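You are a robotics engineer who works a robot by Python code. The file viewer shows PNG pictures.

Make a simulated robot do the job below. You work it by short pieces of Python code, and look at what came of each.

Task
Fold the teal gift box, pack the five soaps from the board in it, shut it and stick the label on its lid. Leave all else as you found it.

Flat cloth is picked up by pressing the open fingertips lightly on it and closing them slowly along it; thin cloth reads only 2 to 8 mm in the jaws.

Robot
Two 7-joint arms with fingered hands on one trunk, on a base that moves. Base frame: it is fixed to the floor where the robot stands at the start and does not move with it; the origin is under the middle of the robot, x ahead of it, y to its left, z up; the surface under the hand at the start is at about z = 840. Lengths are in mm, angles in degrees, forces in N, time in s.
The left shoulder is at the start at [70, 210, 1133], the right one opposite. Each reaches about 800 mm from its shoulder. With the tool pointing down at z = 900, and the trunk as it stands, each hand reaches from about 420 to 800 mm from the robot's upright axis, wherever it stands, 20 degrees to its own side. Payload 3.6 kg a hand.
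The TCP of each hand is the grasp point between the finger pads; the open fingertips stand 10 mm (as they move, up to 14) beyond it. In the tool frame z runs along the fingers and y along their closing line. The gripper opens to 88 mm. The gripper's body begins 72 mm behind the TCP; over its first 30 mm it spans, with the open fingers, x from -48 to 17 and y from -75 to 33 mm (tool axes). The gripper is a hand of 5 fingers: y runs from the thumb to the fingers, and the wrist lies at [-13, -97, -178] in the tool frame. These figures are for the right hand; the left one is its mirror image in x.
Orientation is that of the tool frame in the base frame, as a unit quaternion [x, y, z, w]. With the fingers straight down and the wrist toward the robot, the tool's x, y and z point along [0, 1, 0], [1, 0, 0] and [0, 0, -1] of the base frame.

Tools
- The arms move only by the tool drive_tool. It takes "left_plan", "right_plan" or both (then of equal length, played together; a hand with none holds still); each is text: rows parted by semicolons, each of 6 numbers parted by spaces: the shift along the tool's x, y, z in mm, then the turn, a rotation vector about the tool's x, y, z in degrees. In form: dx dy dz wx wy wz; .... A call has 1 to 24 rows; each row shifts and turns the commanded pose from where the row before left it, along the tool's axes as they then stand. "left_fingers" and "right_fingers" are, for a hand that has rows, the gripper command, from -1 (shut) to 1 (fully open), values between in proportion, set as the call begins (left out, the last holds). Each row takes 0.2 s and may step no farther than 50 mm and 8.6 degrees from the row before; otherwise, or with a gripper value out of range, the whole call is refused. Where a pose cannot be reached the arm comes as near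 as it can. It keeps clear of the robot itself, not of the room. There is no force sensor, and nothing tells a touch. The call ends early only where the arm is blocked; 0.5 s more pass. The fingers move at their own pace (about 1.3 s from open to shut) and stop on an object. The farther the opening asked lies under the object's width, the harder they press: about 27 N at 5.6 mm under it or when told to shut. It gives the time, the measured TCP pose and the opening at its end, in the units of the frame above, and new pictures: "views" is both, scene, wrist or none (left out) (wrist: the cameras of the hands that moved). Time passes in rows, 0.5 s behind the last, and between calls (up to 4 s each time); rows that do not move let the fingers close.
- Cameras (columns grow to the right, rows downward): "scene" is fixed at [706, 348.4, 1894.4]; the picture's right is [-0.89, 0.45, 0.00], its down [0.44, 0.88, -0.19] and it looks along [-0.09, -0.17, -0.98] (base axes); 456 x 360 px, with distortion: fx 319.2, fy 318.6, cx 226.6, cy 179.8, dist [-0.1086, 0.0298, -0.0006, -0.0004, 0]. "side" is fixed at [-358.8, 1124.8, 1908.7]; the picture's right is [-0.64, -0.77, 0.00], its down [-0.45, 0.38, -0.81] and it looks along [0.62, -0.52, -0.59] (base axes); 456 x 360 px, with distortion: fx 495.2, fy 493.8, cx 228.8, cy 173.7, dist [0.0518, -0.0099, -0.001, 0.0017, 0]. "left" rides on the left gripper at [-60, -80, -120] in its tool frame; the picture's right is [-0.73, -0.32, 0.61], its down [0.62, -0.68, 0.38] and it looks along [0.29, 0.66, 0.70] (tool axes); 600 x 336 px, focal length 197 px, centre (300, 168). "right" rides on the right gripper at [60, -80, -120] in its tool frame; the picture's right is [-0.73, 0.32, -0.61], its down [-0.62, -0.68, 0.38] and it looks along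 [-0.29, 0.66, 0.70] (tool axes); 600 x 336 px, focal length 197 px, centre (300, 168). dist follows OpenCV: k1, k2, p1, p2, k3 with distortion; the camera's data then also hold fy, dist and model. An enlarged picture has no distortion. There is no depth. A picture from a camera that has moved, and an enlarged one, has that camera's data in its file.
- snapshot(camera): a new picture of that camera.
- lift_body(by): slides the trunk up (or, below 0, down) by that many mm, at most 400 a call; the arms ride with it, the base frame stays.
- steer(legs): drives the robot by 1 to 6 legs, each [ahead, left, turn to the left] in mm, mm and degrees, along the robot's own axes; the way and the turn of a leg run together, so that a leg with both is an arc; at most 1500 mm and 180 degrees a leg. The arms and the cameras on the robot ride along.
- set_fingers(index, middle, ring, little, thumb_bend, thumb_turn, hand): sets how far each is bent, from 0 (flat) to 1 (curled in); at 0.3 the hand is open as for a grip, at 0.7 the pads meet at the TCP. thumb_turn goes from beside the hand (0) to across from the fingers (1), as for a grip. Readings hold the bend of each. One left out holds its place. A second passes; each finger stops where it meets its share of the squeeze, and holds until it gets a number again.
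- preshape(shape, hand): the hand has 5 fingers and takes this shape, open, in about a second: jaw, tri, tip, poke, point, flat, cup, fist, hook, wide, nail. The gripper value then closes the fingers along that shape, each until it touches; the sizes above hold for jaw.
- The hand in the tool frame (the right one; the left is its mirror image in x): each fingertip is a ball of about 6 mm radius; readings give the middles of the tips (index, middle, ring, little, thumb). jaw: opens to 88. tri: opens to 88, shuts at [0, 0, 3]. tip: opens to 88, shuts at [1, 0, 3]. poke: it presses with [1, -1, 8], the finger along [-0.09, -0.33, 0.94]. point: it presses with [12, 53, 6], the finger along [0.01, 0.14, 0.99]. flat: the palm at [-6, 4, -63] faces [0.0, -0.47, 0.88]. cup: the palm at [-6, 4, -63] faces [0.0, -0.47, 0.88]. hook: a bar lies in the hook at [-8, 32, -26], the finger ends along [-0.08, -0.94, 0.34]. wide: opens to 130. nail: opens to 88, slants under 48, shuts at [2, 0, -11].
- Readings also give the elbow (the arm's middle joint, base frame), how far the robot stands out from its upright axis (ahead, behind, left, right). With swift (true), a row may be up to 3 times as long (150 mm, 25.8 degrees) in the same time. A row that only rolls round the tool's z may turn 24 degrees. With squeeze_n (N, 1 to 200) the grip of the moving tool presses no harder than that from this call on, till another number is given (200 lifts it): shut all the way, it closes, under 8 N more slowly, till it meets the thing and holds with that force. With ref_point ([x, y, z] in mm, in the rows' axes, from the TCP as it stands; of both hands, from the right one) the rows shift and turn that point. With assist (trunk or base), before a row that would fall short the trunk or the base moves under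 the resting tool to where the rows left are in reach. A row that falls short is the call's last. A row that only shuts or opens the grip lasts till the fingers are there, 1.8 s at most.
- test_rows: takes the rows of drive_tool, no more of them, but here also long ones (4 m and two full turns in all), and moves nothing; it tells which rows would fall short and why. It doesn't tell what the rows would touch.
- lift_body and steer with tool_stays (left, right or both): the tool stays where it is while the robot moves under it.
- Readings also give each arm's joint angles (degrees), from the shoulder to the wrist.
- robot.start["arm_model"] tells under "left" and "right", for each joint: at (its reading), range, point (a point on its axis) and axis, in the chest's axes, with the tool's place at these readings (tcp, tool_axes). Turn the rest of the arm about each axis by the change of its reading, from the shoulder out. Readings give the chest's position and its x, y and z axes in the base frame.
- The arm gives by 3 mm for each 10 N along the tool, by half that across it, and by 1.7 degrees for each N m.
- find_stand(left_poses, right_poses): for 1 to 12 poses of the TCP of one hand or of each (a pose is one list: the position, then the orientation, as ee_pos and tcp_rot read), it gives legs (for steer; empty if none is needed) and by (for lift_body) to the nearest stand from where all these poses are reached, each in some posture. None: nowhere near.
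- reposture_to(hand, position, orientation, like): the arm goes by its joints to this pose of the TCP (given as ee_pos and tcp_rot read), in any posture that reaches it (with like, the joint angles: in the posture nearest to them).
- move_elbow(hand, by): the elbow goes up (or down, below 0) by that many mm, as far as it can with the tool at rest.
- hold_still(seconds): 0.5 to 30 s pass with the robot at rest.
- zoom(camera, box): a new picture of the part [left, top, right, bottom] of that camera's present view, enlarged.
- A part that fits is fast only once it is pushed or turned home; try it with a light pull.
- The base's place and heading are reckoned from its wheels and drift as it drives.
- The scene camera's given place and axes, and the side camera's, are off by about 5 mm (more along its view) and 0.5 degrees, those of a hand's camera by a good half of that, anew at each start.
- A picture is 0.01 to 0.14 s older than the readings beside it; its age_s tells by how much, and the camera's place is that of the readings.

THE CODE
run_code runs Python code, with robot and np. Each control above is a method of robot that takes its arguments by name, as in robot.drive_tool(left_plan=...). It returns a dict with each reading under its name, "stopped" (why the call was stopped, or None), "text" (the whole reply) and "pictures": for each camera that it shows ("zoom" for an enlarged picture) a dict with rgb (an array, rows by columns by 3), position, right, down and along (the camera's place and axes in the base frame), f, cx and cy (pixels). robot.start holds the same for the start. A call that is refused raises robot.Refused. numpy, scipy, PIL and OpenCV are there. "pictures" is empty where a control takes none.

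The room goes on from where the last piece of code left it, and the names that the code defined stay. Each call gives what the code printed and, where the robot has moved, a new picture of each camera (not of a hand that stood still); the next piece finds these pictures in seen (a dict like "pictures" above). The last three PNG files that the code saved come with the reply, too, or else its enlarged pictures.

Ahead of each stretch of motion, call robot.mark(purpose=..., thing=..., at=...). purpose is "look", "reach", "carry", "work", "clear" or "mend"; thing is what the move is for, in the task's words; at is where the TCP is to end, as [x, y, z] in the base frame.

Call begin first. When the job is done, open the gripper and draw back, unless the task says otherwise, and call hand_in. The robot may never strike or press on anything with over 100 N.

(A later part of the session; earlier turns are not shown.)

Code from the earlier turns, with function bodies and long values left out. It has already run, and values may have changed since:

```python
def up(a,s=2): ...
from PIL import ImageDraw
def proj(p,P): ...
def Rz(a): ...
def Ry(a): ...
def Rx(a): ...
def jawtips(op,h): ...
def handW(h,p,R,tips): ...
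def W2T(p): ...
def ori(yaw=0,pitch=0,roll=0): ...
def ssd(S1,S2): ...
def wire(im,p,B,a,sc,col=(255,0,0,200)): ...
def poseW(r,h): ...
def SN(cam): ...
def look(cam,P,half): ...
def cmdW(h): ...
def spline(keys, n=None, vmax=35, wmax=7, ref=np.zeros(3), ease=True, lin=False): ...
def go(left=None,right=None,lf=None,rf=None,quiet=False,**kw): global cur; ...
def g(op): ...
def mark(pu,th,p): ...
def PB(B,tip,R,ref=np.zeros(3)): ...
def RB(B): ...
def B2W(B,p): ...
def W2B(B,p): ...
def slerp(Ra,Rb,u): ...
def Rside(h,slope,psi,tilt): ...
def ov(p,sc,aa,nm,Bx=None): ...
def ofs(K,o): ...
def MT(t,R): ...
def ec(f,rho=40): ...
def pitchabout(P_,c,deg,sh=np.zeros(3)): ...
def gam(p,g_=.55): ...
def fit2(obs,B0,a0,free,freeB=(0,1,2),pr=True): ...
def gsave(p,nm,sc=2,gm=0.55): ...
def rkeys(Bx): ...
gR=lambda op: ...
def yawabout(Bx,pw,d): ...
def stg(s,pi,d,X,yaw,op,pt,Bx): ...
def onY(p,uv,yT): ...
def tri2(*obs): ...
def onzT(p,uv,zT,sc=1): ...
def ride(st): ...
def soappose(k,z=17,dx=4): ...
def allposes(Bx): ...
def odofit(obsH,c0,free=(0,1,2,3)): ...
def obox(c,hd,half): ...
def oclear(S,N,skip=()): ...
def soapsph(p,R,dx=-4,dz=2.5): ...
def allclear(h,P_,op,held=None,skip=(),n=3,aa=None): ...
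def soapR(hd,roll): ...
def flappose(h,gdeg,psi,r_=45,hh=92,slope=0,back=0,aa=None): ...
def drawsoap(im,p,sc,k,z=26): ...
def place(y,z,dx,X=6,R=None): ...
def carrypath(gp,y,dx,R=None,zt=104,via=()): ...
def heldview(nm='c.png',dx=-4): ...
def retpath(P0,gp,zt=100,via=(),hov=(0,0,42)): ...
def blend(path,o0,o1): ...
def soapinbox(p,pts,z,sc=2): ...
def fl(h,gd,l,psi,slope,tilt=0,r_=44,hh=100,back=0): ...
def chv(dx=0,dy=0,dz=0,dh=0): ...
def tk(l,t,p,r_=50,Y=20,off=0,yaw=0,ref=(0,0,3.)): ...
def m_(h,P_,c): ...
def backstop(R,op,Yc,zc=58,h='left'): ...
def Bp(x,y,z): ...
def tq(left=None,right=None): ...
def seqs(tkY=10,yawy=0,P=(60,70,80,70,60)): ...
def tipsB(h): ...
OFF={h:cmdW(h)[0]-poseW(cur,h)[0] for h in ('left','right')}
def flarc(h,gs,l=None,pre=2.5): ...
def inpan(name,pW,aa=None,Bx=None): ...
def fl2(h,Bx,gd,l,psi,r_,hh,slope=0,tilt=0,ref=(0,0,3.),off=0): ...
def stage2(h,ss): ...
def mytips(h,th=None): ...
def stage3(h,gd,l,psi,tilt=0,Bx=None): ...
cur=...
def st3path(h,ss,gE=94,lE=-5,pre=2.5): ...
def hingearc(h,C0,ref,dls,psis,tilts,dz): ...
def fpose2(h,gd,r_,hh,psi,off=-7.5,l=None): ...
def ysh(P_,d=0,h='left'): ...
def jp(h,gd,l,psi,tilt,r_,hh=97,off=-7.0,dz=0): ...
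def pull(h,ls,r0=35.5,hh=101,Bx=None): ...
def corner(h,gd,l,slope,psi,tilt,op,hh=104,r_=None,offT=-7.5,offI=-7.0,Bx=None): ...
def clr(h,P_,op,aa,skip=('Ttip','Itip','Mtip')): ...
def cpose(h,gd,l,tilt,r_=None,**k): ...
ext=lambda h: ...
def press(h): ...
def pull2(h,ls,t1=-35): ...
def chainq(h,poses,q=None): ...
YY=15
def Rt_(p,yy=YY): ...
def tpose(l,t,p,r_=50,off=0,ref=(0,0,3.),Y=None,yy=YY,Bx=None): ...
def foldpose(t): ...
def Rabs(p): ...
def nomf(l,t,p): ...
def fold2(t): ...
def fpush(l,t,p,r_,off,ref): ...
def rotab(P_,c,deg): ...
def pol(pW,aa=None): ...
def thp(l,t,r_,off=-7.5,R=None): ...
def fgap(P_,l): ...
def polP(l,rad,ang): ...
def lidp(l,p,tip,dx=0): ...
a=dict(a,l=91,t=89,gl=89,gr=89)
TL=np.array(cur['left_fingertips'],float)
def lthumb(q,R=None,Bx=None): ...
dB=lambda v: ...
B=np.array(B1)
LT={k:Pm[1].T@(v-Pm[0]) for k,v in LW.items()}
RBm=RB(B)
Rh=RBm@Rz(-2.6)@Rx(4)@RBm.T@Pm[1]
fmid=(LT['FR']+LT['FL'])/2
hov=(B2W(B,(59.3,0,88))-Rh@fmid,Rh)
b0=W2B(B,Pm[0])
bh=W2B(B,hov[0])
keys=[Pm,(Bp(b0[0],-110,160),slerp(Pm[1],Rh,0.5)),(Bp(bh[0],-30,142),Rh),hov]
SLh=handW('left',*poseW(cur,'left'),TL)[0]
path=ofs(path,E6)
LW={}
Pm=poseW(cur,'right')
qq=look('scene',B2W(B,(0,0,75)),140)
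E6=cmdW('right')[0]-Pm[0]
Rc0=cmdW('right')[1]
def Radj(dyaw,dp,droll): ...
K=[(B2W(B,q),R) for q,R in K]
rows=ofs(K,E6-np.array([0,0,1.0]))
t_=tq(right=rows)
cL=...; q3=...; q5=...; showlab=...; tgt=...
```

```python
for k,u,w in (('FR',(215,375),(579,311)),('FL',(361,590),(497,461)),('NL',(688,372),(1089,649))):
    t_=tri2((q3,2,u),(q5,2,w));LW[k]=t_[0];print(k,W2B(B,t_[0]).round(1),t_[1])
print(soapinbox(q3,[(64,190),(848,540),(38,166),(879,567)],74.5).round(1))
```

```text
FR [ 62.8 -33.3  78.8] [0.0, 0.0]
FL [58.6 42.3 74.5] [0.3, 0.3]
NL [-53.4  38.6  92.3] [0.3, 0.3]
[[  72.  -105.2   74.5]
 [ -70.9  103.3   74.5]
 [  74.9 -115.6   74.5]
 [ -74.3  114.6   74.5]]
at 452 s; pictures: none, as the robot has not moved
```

```python
EL=cmdW('left')[0]-poseW(cur,'left')[0];TL=np.array(cur['left_fingertips'],float)
rows=[lthumb(q) for q in ((48,44,118),(43,16,103),(41,4,90),(41,3,82),(41,3,77.5))]
SR=handW('right',*poseW(cur,'right'),jawtips(0,'right'))[0]
print([round(ssd(SR,handW('left',*P_,TL)[0])) for P_ in rows],clr('left',rows[-1],48,a,skip=('Ttip',)))
rows=ofs(rows,EL)
t_=tq(left=rows);print(t_)
if 'every row' in t_[0]:
    mark('work','label',rows[-1][0])
    r=go(left=rows)
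    print(tipsB('left')[4].round(1),np.round(cur['left_fingertips'][4]))
    q3=look('scene',cL,105);showlab(q3,'a.png')
    q5=look('left',cL,80);showlab(q5,'b.png')
```

```text
[80, 65, 61, 61, 61] (10, 'l:Tmid')
['every row is in reach']
left T [ 169.3 -403.2   96.5] err(T) [1.4 3.2 2.5] rot [ 0.5  0.5 -0.1] open 47.0 bend [0.48, 0.49, 0.48, 0.48, 0.5, 0.99] q [ 54.  50. -80.  94. -46.   8. 139.]
[39.7  4.6 82.5] [ -2. -29.   2.]
at 453 s; pictures: scene, left, side, a.png, b.png
```

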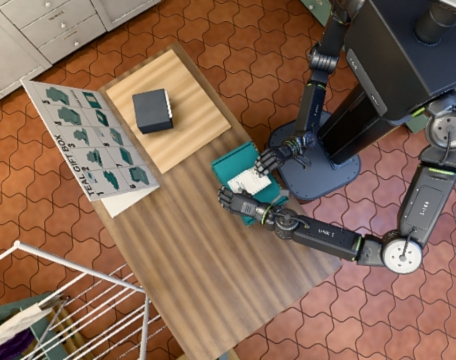

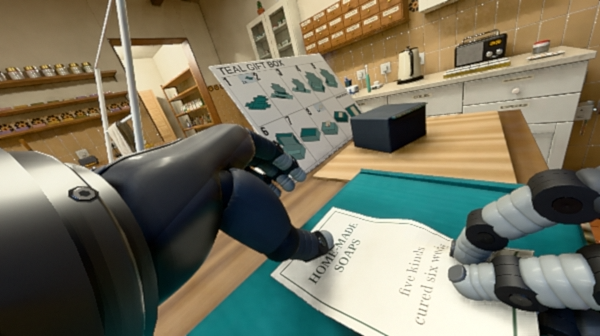

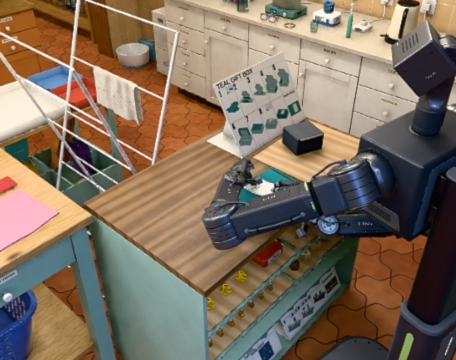

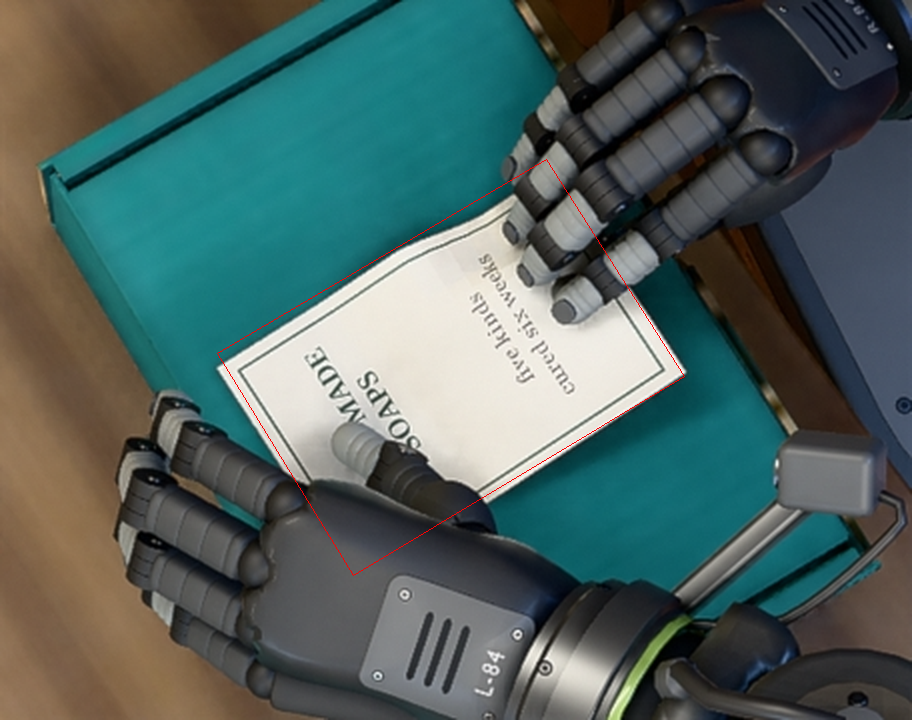

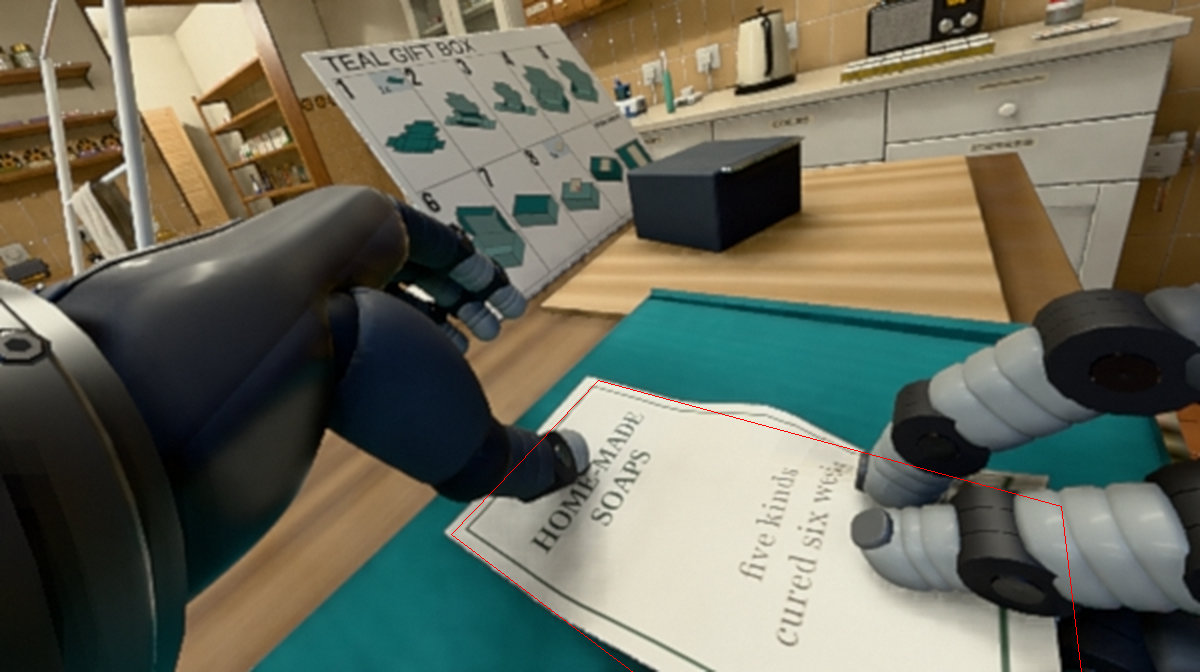

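```python
import inspect
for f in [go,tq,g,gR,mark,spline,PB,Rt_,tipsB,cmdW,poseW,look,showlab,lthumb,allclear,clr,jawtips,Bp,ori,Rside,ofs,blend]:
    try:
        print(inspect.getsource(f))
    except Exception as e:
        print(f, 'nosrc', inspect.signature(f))
print(tipsB('right')); print(tipsB('left'))
print(cur['text'])
```

```text
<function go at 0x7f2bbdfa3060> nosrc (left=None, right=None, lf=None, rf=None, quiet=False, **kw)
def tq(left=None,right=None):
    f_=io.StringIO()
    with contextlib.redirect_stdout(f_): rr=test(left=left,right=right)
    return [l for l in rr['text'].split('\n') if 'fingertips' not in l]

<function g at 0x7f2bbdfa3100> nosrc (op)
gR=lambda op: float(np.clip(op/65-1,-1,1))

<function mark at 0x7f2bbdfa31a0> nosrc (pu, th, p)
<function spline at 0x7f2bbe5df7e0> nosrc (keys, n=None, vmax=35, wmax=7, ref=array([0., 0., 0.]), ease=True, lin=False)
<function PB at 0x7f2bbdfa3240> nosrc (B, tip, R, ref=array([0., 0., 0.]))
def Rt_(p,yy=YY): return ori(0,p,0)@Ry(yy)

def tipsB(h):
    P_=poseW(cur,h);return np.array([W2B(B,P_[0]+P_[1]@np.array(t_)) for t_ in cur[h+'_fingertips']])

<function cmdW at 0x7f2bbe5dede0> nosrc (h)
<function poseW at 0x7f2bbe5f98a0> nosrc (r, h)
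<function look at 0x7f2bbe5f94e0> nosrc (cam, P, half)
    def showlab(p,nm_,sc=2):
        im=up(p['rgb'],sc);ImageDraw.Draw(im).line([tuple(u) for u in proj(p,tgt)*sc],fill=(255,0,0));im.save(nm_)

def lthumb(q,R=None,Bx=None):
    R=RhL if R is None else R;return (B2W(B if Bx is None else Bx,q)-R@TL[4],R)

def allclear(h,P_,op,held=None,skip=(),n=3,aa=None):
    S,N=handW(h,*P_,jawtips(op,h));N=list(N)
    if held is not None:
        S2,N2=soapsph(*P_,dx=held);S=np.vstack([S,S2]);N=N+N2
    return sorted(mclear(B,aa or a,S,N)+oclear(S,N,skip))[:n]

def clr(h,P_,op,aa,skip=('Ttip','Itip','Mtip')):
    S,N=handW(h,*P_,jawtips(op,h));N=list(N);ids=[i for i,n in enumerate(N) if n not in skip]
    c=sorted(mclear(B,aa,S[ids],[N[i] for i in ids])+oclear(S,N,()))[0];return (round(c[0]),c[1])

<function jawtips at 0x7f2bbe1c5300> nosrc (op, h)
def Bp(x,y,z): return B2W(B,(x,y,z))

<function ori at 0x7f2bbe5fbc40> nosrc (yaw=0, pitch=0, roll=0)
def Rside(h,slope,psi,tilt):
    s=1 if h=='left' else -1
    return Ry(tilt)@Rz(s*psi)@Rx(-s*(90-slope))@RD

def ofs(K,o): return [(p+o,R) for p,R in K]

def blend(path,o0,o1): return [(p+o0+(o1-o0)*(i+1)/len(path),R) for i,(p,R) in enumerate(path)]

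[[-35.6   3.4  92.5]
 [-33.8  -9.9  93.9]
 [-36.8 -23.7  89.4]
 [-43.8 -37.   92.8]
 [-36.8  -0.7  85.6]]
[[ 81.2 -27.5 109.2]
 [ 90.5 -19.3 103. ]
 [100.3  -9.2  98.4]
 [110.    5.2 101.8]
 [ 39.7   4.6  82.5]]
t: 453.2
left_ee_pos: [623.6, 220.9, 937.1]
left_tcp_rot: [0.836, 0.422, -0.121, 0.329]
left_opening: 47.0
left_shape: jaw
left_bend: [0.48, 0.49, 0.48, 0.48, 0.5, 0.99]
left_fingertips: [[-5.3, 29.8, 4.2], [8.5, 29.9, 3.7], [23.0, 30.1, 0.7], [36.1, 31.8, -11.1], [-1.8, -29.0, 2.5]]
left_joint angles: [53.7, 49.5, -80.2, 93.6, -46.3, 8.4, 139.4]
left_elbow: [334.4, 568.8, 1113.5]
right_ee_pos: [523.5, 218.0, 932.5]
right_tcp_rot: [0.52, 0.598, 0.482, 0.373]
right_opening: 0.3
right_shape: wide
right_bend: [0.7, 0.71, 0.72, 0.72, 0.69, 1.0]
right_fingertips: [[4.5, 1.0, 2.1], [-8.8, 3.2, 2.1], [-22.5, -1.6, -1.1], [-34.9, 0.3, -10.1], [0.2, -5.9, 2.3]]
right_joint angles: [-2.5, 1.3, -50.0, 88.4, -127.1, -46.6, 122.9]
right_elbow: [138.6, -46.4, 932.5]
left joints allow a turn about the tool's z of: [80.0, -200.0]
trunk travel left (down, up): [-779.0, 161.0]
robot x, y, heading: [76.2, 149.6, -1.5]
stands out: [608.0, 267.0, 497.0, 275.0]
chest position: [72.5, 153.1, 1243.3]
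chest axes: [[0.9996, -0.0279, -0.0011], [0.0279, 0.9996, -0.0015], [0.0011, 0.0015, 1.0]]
at 453 s; pictures: none, as the robot has not moved
```

```python
pz=look('scene',Bp(0,0,75),170); 
print(type(pz), pz.keys() if isinstance(pz,dict) else None)
pl=SN('left'); pr=SN('right')
ps=look('side',Bp(0,0,75),170)
from PIL import Image
def sv(p,n,sc=2):
    im=Image.fromarray(np.asarray(p['rgb']).astype('uint8'));im=im.resize((im.width*sc,im.height*sc),Image.LANCZOS);im.save(n)
print(pz['rgb'].shape, ps['rgb'].shape)
showlab(pz,'a.png',2 if pz['rgb'].shape[1]<500 else 1)
showlab(pr,'b.png',2)
showlab(pl,'c.png',2)
print(YY, OFF, EL)
```

```text
<class 'dict'> dict_keys(['position', 'right', 'down', 'along', 'f', 'cx', 'cy', 'age_s', 'rgb'])
(360, 456, 3) (360, 456, 3)
15 {'left': array([-0.3, -0.4, -1.1]), 'right': array([1.3, 1. , 1.5])} [-1.6 -0.4 -0. ]
at 453 s; pictures: a.png, b.png, c.png
```

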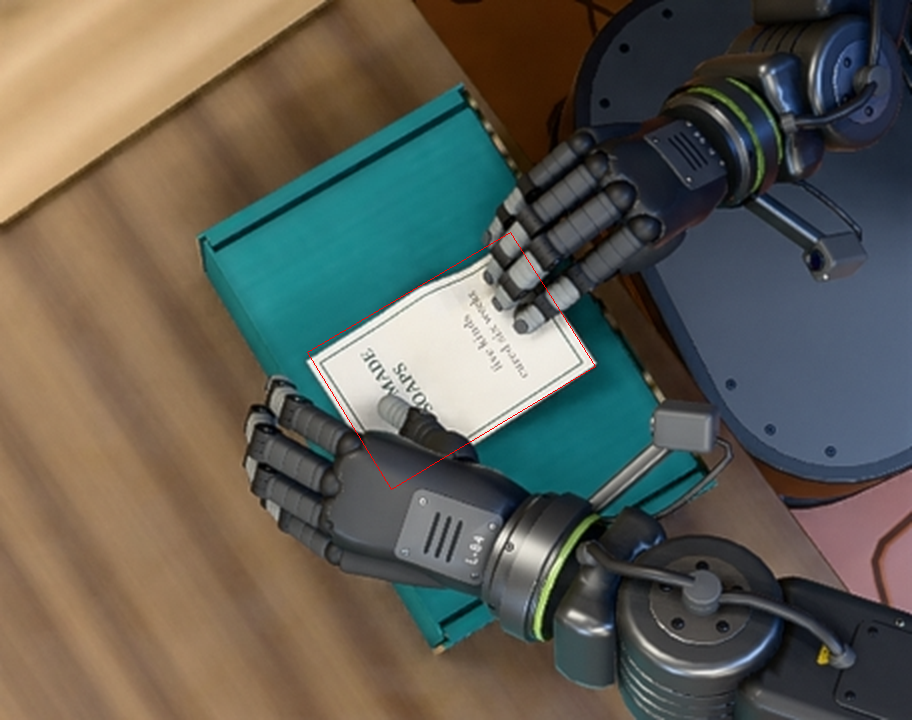

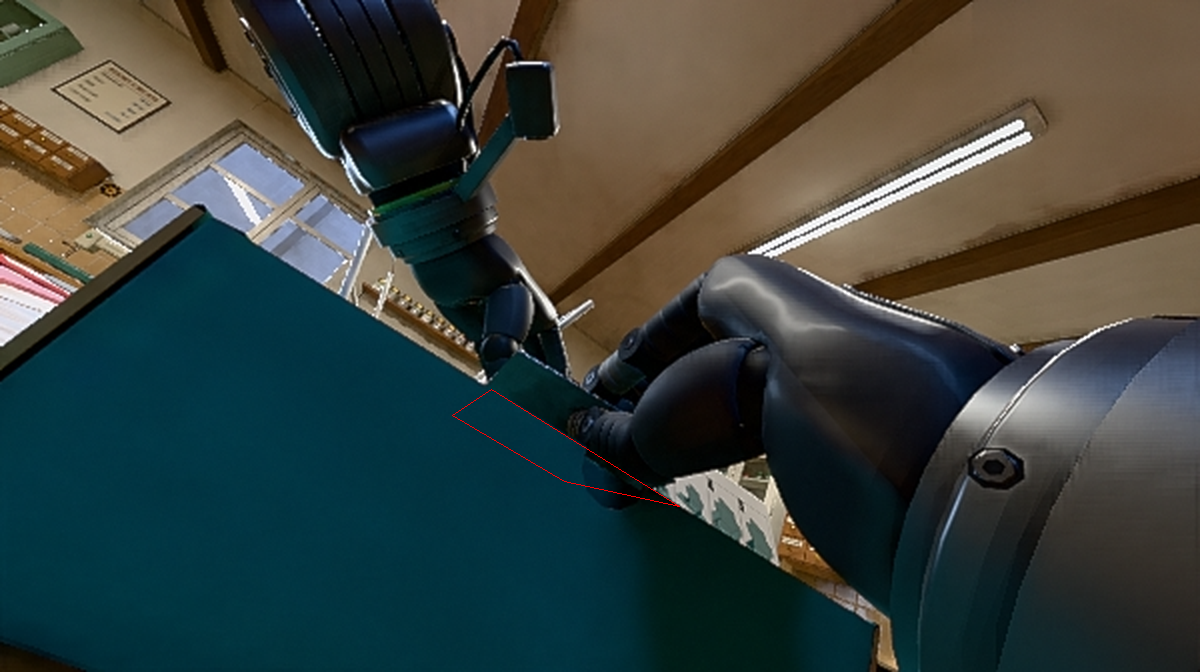

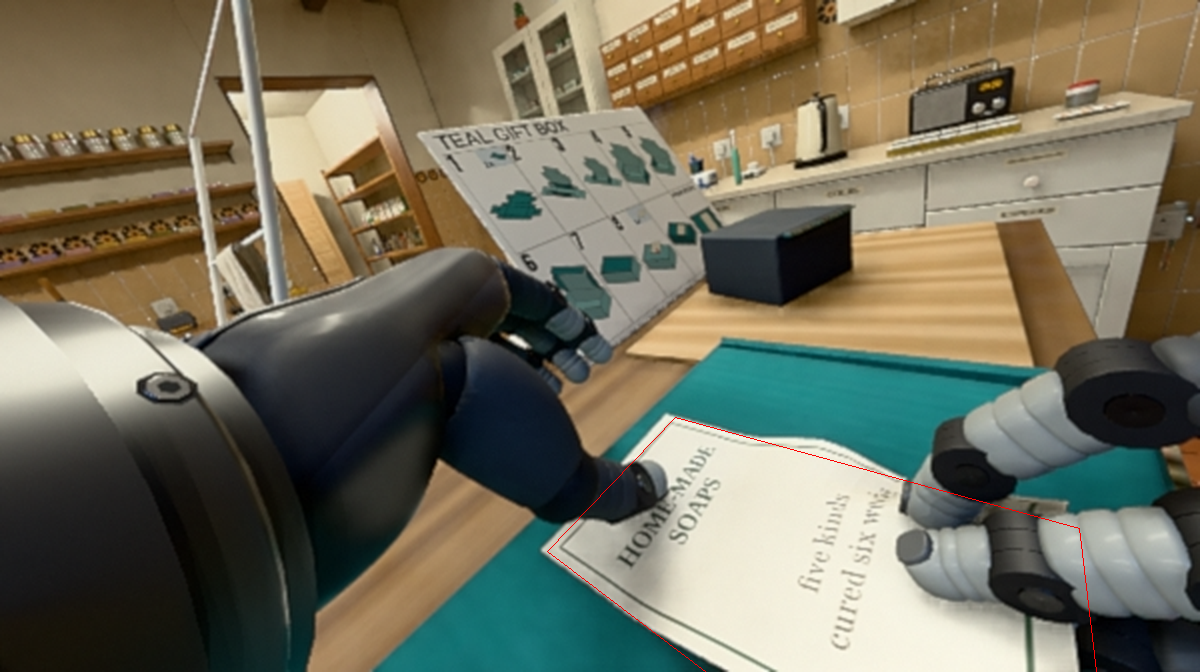

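```python
p0,R0=cmdW('right')
RBm=RB(B)
dB=lambda x,y,z: RBm@np.array([x,y,z],float)
path=[(p0+dB(*d),R0) for d in [(0,0,2.5),(-1,0,5),(-6,0,5.5),(-14,0,5.5),(-24,0,6),(-34,0,7),(-42,0,9),(-46,0,11)]]
print(tq(right=path))
mark('clear','label',path[-1][0])
r=go(right=path,rf=gR(11))
print(tipsB('right')); print(tipsB('left'))
pz=look('scene',Bp(0,0,75),170); showlab(pz,'a.png',2)
showlab(SN('left'),'c.png',2);showlab(SN('right'),'b.png',2)
```

```text
['every row is in reach']
right T [  24.7 -390.4  101.9] err(T) [-1.5 -1.  -2. ] rot [-0.1 -0.4 -0. ] open 13.0 bend [0.65, 0.65, 0.65, 0.65, 0.63, 1.0] q [  -9.    4.  -52.   96. -127.  -48.  119.]
[[-77.3   2.1 113. ]
 [-76.  -12.4 111.5]
 [-77.4 -25.6 112.4]
 [-85.3 -38.7 114.6]
 [-83.2  -2.3  88.5]]
[[ 79.9 -29.4 110.2]
 [ 89.1 -21.3 103.9]
 [ 98.9 -11.2  99.2]
 [108.7   3.2 102.5]
 [ 39.    4.   81. ]]
at 456 s; pictures: scene, right, side, a.png, c.png, b.png
```

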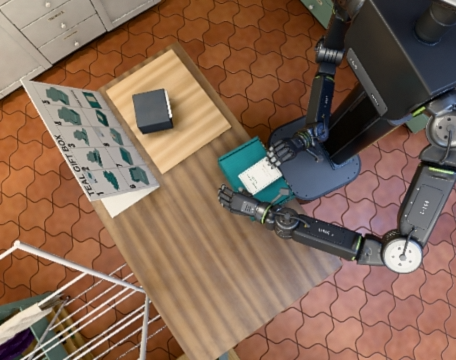

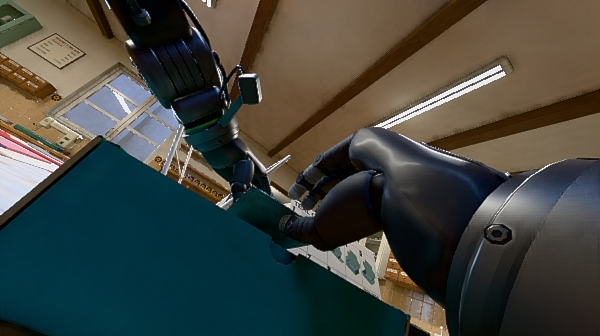

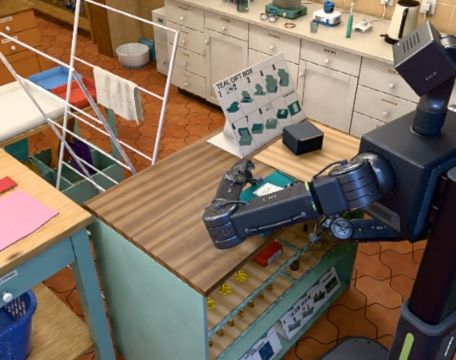

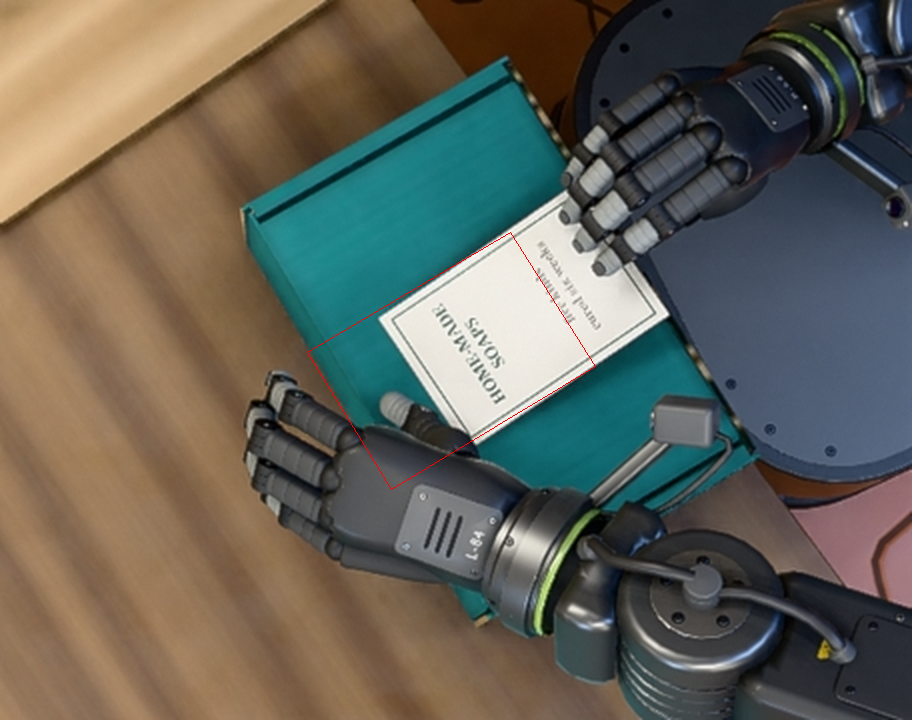

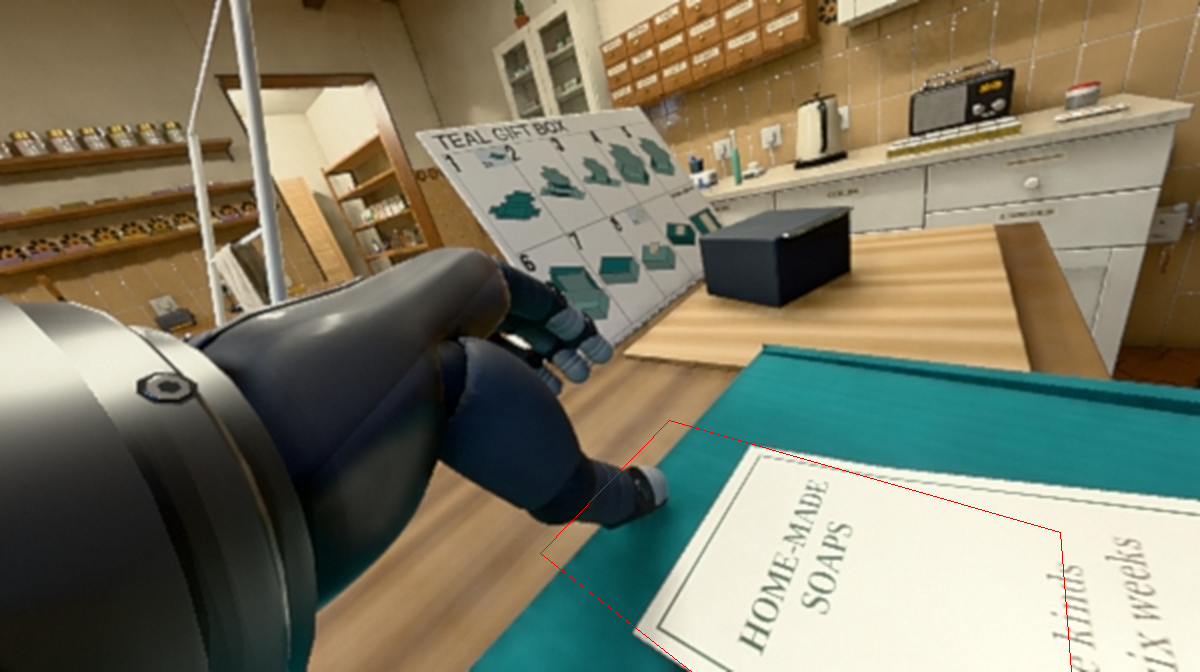

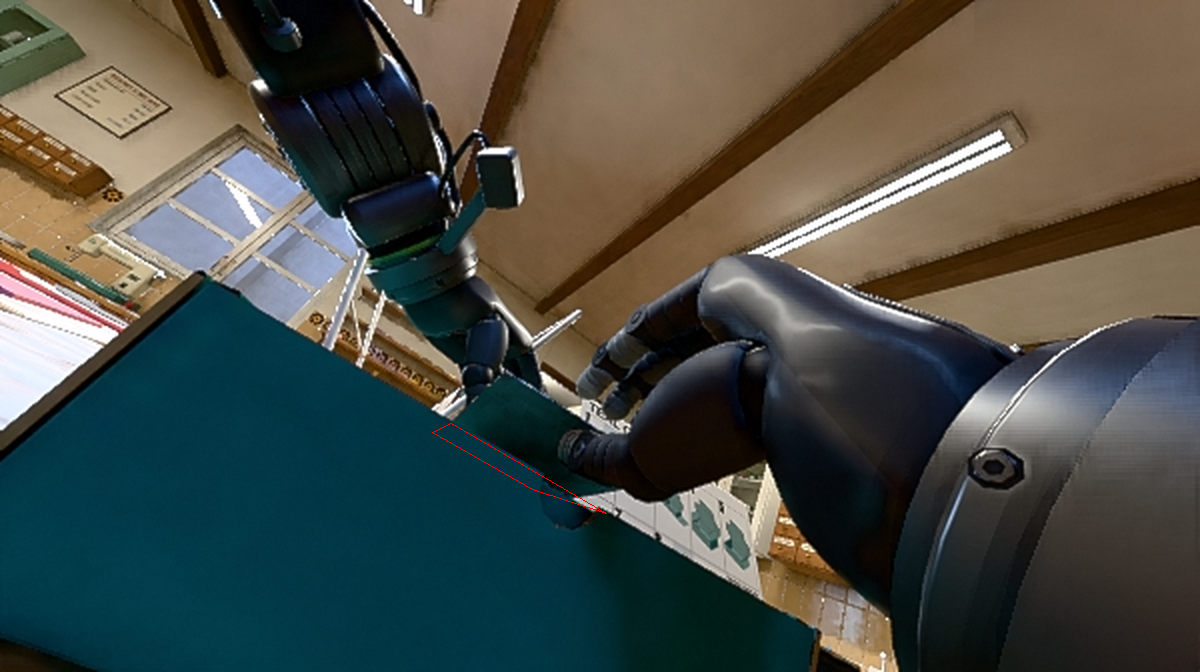

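```python
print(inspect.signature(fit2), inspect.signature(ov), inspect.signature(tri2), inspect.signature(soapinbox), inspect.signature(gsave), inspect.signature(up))
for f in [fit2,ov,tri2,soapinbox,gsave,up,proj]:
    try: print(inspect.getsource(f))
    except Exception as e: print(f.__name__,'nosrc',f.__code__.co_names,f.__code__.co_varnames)
print(tgt, B)
pz=look('scene',Bp(-25,0,75),170)
gsave(pz['rgb'],'a.png',2) if False else None
im=up(pz['rgb'],3);im.save('a.png')
pr=SN('right');pl=SN('left')
prz=robot.zoom(camera='right',box=[200,150,380,280])['pictures']['zoom']
rgb=np.clip((prz['rgb']/255.)**0.55*255*1.2,0,255).astype('uint8');up(rgb,2).save('b.png')
```

```text
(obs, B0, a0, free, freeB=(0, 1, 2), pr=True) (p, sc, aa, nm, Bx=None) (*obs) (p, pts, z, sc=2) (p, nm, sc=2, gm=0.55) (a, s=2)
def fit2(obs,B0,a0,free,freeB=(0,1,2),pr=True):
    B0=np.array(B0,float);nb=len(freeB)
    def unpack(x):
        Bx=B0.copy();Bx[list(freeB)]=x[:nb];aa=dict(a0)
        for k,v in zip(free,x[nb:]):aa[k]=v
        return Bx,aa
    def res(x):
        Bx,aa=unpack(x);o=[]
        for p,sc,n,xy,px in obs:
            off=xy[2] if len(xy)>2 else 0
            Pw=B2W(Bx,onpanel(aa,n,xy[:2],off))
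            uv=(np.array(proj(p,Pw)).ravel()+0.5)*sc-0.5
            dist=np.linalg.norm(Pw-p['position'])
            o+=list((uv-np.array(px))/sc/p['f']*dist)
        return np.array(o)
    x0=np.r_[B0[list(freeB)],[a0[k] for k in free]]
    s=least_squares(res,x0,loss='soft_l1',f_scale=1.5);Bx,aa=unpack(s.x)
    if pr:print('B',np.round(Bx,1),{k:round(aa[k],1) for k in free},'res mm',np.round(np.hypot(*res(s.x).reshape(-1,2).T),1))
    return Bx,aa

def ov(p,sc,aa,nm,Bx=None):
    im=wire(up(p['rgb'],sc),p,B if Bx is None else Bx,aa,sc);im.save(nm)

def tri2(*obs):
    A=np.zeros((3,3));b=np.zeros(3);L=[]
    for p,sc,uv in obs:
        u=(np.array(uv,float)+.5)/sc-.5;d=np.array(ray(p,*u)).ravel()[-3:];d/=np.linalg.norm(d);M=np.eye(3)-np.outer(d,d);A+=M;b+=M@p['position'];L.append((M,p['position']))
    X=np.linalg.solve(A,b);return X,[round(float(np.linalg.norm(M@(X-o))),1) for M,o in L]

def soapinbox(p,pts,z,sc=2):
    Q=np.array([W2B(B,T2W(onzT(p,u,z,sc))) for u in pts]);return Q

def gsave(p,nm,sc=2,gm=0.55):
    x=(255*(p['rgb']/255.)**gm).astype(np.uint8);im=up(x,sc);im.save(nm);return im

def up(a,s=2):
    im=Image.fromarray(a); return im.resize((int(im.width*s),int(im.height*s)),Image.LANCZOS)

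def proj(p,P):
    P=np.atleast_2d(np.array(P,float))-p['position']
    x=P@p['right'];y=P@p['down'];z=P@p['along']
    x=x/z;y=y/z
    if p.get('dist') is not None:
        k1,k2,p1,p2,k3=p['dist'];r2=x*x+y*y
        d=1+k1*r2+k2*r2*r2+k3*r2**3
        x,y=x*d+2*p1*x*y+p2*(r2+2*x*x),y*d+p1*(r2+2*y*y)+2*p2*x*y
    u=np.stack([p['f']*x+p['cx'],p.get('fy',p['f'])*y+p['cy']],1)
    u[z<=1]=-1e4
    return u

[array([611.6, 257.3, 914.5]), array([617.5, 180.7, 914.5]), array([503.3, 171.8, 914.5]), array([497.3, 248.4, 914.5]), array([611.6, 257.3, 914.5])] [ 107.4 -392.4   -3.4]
at 456 s; pictures: a.png, b.png
```

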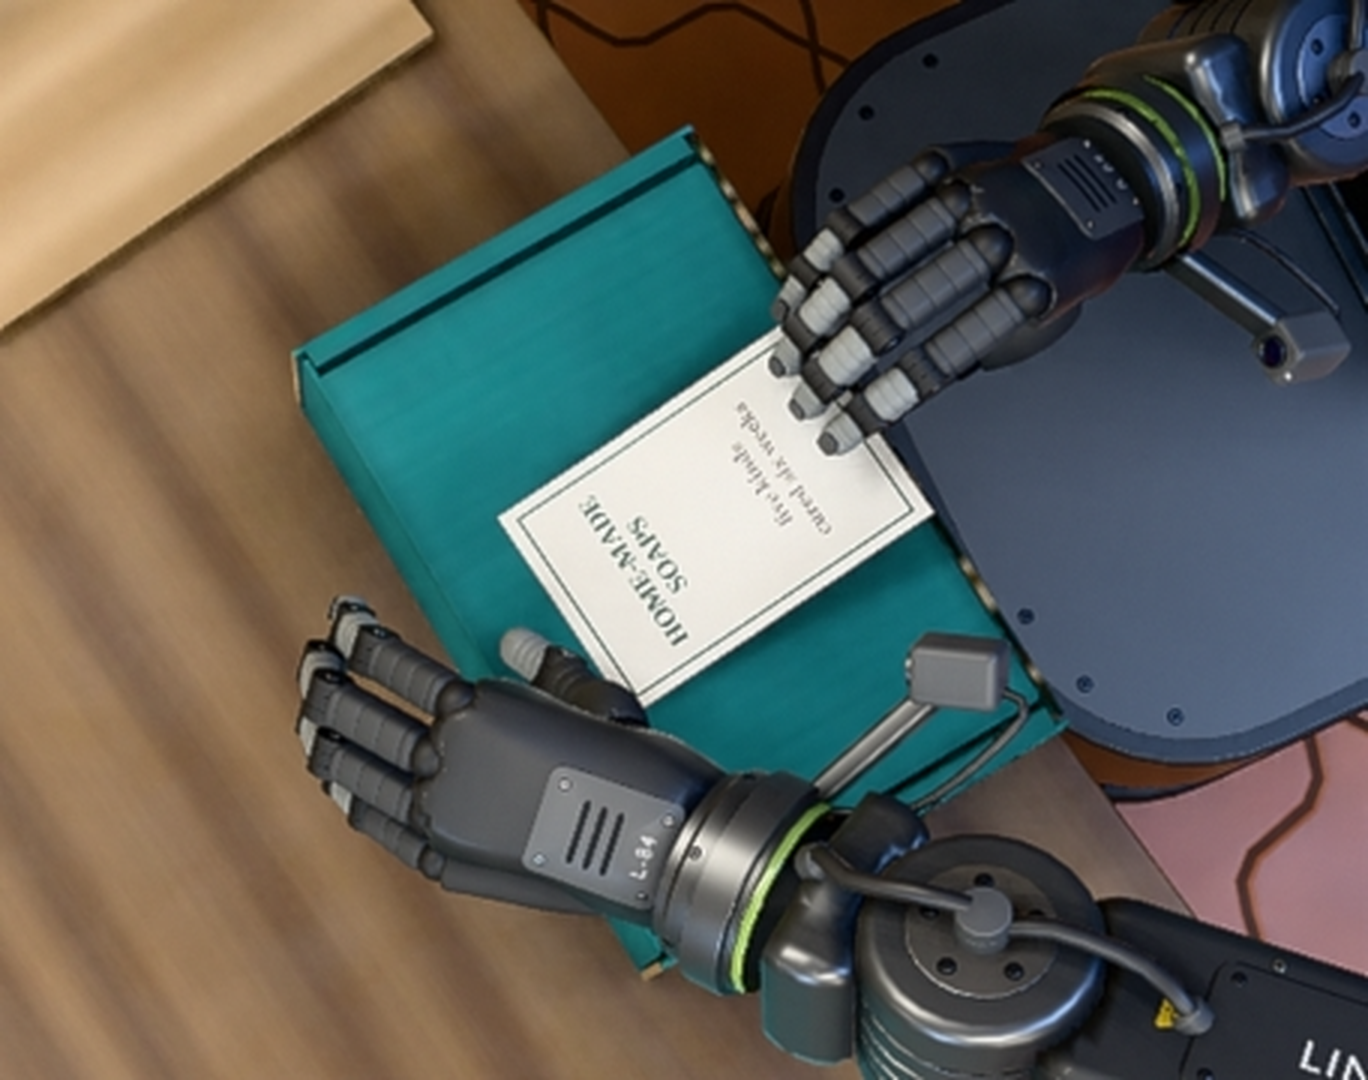

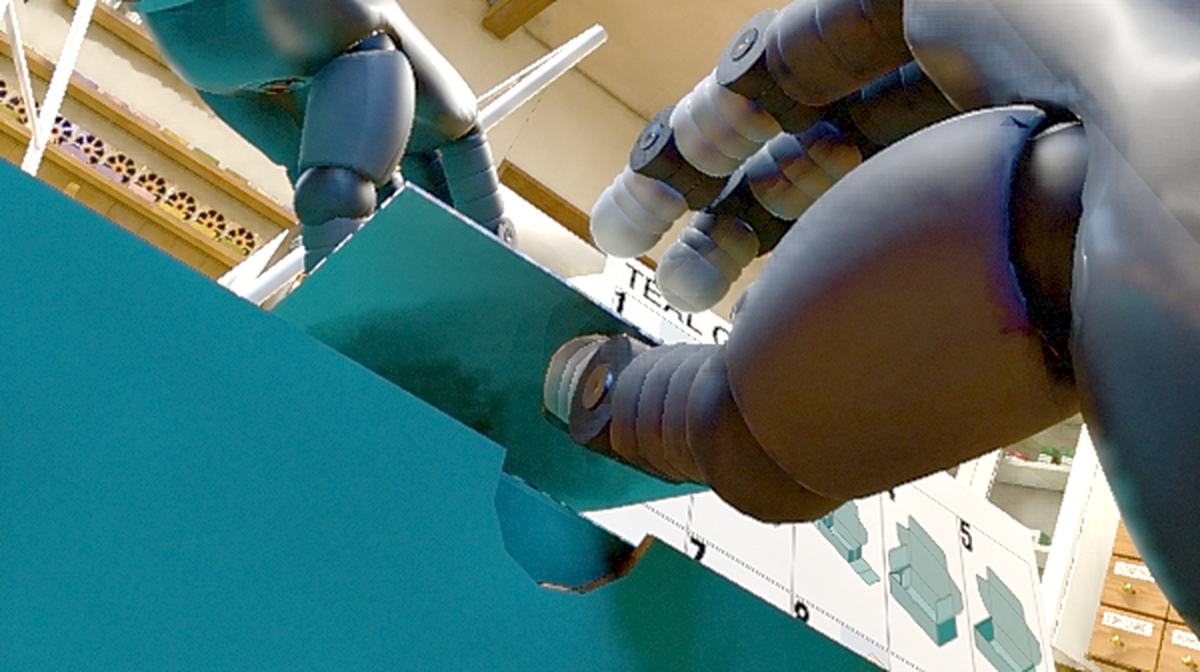

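```python
Bold=np.array(B,float).copy()
# box top corners (z 75): back-right, front-right, front-left, back-left
cs=soapinbox(pz,[(292,353),(691,126),(1069,725),(672,970)],75,3);print(np.round(cs,1))
lb=soapinbox(pz,[(498,517),(643,706)],75,3);print('far corners',np.round(lb,1))
for z in (90,95,100): print(z,np.round(soapinbox(pz,[(935,512)],z,3),1))
ov(pz,3,a,'a.png',Bold+np.array([-25,0,0]))
print(np.round(soapinbox(pl,[(751,446),(634,633)],75,2),1))
print([np.round(W2B(B,t),1) for t in tgt])
```

```text
[[  49.3 -116.7   75. ]
 [-102.3 -115.4   75. ]
 [ -99.4  114.4   75. ]
 [  49.2  114.9   75. ]]
far corners [[ 20.4 -36.1  75. ]
 [ 13.   39.7  75. ]]
90 [[-96.5  36.   90. ]]
95 [[-95.2  36.4  95. ]]
100 [[-93.9  36.9 100. ]]
[[ 20.2 -36.8  75. ]
 [ 17.3  39.4  75. ]]
[array([58.3, 37.9, 74. ]), array([ 58.3, -38.9,  74. ]), array([-56.3, -38.9,  74. ]), array([-56.3,  37.9,  74. ]), array([58.3, 37.9, 74. ])]
at 456 s; pictures: a.png
```

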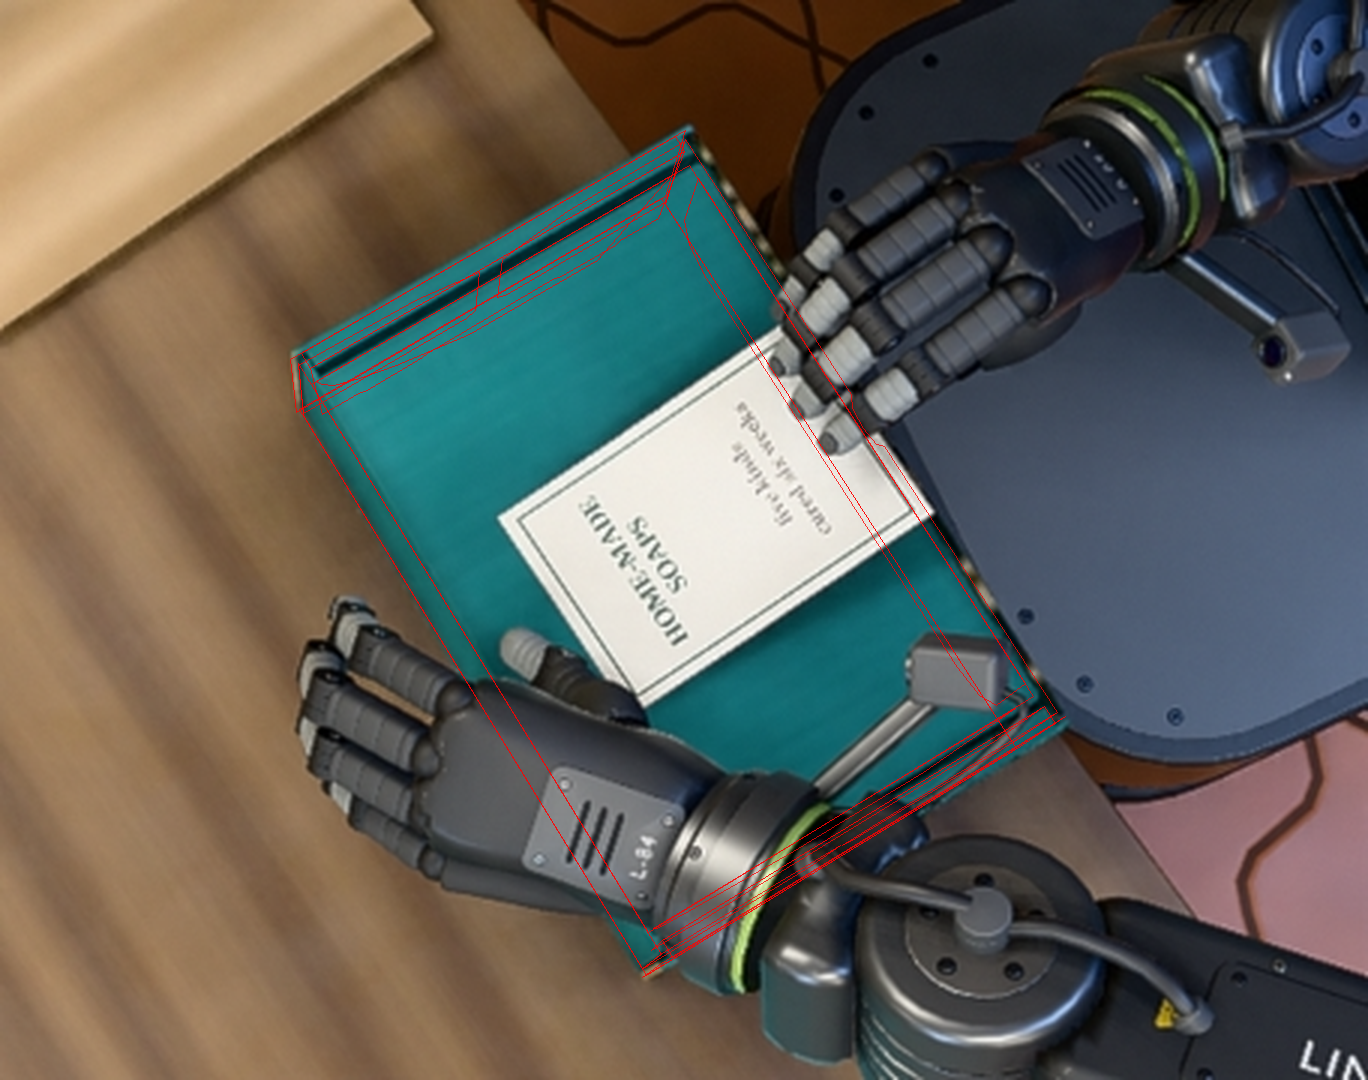

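```python
cT=W2T(B2W(Bold,(-25.8,-0.7,0)))
B=np.array([cT[0],cT[1],Bold[2]-0.35]);print(B)
tgt=[Bp(x,y,74) for x,y in [(58,37.5),(58,-39.3),(-56.7,-39.3),(-56.7,37.5),(58,37.5)]]
RBm=RB(B)
print(tipsB('right'),tipsB('left'))
pR,RR=cmdW('right');pL,RL_=cmdW('left')
print('R cmd',np.round(W2B(B,pR),1),'meas',np.round(W2B(B,poseW(cur,'right')[0]),1))
print('L cmd',np.round(W2B(B,pL),1),'meas',np.round(W2B(B,poseW(cur,'left')[0]),1))
print('left thumb cmd',np.round(W2B(B,pL+RL_@np.array(cur['left_fingertips'][4])),1), TL)
print(np.round(RBm.T@RR,2)); print(np.round(RBm.T@RL_,2))
print(np.round(Rt_(30),2), np.round(ori(0,75,0),2), np.round(RBm,2))
print(cur['right_fingertips'])
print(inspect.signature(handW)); 
S,N=handW('right',*poseW(cur,'right'),np.array(cur['right_fingertips']))
for s,n in zip(S,N): print(n,np.round(W2B(B,s[:3]),1),s[3:])
```

```text
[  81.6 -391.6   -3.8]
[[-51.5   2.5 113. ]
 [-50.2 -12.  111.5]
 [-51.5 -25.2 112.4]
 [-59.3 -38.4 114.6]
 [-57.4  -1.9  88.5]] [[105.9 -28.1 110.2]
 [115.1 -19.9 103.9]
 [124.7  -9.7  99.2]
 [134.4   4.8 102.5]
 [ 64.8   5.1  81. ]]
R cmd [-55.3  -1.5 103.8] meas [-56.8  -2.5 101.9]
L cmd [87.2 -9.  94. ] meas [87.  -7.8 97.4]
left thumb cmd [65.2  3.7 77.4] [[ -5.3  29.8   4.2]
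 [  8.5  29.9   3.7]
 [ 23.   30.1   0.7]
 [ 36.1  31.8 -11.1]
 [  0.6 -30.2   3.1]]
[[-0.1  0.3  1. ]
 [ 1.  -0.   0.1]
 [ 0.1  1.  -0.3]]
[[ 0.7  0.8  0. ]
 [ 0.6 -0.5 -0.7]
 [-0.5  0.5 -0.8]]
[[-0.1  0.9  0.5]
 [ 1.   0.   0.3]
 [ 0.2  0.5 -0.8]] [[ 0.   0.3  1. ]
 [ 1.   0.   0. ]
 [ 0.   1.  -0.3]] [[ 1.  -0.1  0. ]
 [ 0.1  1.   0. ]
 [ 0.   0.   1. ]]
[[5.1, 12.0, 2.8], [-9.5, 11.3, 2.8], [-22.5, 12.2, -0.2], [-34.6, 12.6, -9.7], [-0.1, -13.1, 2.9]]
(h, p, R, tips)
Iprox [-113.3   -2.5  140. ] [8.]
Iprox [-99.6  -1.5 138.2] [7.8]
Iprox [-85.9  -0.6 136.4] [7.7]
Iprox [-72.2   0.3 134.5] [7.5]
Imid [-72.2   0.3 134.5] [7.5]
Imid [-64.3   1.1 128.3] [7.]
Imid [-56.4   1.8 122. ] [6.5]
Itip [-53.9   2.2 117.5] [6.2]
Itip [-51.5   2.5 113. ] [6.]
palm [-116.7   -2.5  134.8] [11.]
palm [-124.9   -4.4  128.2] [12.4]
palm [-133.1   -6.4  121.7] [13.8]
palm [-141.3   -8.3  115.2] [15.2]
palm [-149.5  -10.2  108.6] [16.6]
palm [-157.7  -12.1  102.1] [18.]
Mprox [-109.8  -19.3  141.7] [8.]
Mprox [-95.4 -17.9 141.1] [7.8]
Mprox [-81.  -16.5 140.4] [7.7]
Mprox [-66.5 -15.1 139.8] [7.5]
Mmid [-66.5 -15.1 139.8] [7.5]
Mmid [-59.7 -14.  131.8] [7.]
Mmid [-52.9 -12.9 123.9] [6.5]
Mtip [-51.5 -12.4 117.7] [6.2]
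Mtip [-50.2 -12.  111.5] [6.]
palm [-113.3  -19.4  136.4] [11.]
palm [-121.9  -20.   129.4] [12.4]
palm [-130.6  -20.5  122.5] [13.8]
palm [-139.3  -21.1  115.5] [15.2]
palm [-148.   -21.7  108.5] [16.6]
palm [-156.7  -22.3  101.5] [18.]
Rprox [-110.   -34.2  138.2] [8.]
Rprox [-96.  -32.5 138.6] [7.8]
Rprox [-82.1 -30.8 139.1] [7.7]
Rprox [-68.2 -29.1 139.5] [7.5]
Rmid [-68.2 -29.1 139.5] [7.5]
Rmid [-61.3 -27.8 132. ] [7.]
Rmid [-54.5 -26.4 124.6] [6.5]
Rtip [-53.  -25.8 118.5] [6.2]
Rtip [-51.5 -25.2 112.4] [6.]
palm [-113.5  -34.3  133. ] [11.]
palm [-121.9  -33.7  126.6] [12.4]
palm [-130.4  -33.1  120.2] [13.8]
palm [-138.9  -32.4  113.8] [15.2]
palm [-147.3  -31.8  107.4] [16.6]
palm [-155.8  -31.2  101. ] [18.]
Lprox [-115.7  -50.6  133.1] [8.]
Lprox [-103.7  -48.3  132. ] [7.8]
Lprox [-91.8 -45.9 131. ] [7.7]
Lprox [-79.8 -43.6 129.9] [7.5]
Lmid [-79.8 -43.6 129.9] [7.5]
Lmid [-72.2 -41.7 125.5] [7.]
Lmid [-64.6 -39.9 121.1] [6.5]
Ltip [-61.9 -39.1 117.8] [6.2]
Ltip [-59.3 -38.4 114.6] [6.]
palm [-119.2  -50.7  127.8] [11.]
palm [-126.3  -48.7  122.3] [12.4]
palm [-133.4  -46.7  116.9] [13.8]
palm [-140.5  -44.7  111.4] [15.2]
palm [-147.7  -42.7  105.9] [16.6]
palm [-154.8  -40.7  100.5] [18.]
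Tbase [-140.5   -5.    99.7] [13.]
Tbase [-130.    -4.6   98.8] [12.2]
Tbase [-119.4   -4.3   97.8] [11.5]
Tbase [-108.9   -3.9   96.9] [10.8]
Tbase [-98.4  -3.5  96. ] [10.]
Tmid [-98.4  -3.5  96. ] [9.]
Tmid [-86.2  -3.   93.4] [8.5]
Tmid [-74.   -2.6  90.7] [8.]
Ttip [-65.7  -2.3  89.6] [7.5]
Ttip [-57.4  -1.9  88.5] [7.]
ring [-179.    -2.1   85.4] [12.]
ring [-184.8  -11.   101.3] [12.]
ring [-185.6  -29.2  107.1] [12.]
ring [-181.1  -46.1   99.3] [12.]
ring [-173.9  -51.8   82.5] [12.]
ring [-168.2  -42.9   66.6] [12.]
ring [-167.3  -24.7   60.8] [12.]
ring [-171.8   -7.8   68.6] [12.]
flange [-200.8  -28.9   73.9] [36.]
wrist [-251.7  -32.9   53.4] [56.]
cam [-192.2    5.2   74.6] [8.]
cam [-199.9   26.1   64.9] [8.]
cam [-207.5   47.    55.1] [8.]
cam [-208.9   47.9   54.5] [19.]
at 456 s; pictures: none, as the robot has not moved
```

```python
dB=lambda x,y,z: RBm@np.array([x,y,z],float)
Lp=[(pL+dB(*d),RL_) for d in [(0,0,7),(-1,0,15),(-7,0,21),(-16,-1,23),(-26,-2,23),(-33,-2,22),(-36,-2,21),(-37,-2,21)]]
Rp=[(pR+dB(*d),RR) for d in [(0,0,0),(0.5,0,0),(3,.3,0),(6,.7,0),(9,1.1,0),(12,1.5,0),(15,1.8,0),(17,2,0)]]
print(tq(left=Lp,right=Rp))
mark('mend','label',Rp[-1][0])
r=go(left=Lp,right=Rp)
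print(tipsB('right')); print(tipsB('left'))
pz=look('scene',Bp(0,0,75),170); showlab(pz,'a.png',3)
pl=SN('left');pr=SN('right');showlab(pl,'c.png',2)
prz=robot.zoom(camera='right',box=[200,150,380,280])['pictures']['zoom'];gsave(prz,'b.png')
```

```text
['every row is in reach']
left T [ 132.5 -406.5  115.1] err(T) [ 1.6 -0.6  0.1] rot [-0.   0.2  0. ] open 48.7 bend [0.48, 0.49, 0.48, 0.48, 0.48, 1.0] q [ 61.  55. -91. 105. -46.  -0. 143.]
right T [  42.2 -389.8  101.7] err(T) [-1.1 -1.3 -2.2] rot [-0.1 -0.1 -0. ] open 14.4 bend [0.65, 0.65, 0.65, 0.65, 0.62, 1.0] q [  -6.    3.  -52.   94. -126.  -47.  119.]
[[-34.    4.2 112.8]
 [-32.7 -10.3 111.3]
 [-34.  -23.5 112.2]
 [-41.8 -36.6 114.4]
 [-41.1  -0.1  86.1]]
[[ 70.7 -31.7 128.1]
 [ 79.9 -23.5 121.8]
 [ 89.6 -13.3 117.2]
 [ 99.3   1.2 120.5]
 [ 28.9   1.7  98.1]]
at 459 s; pictures: scene, right, left, side, a.png, c.png, b.png
```

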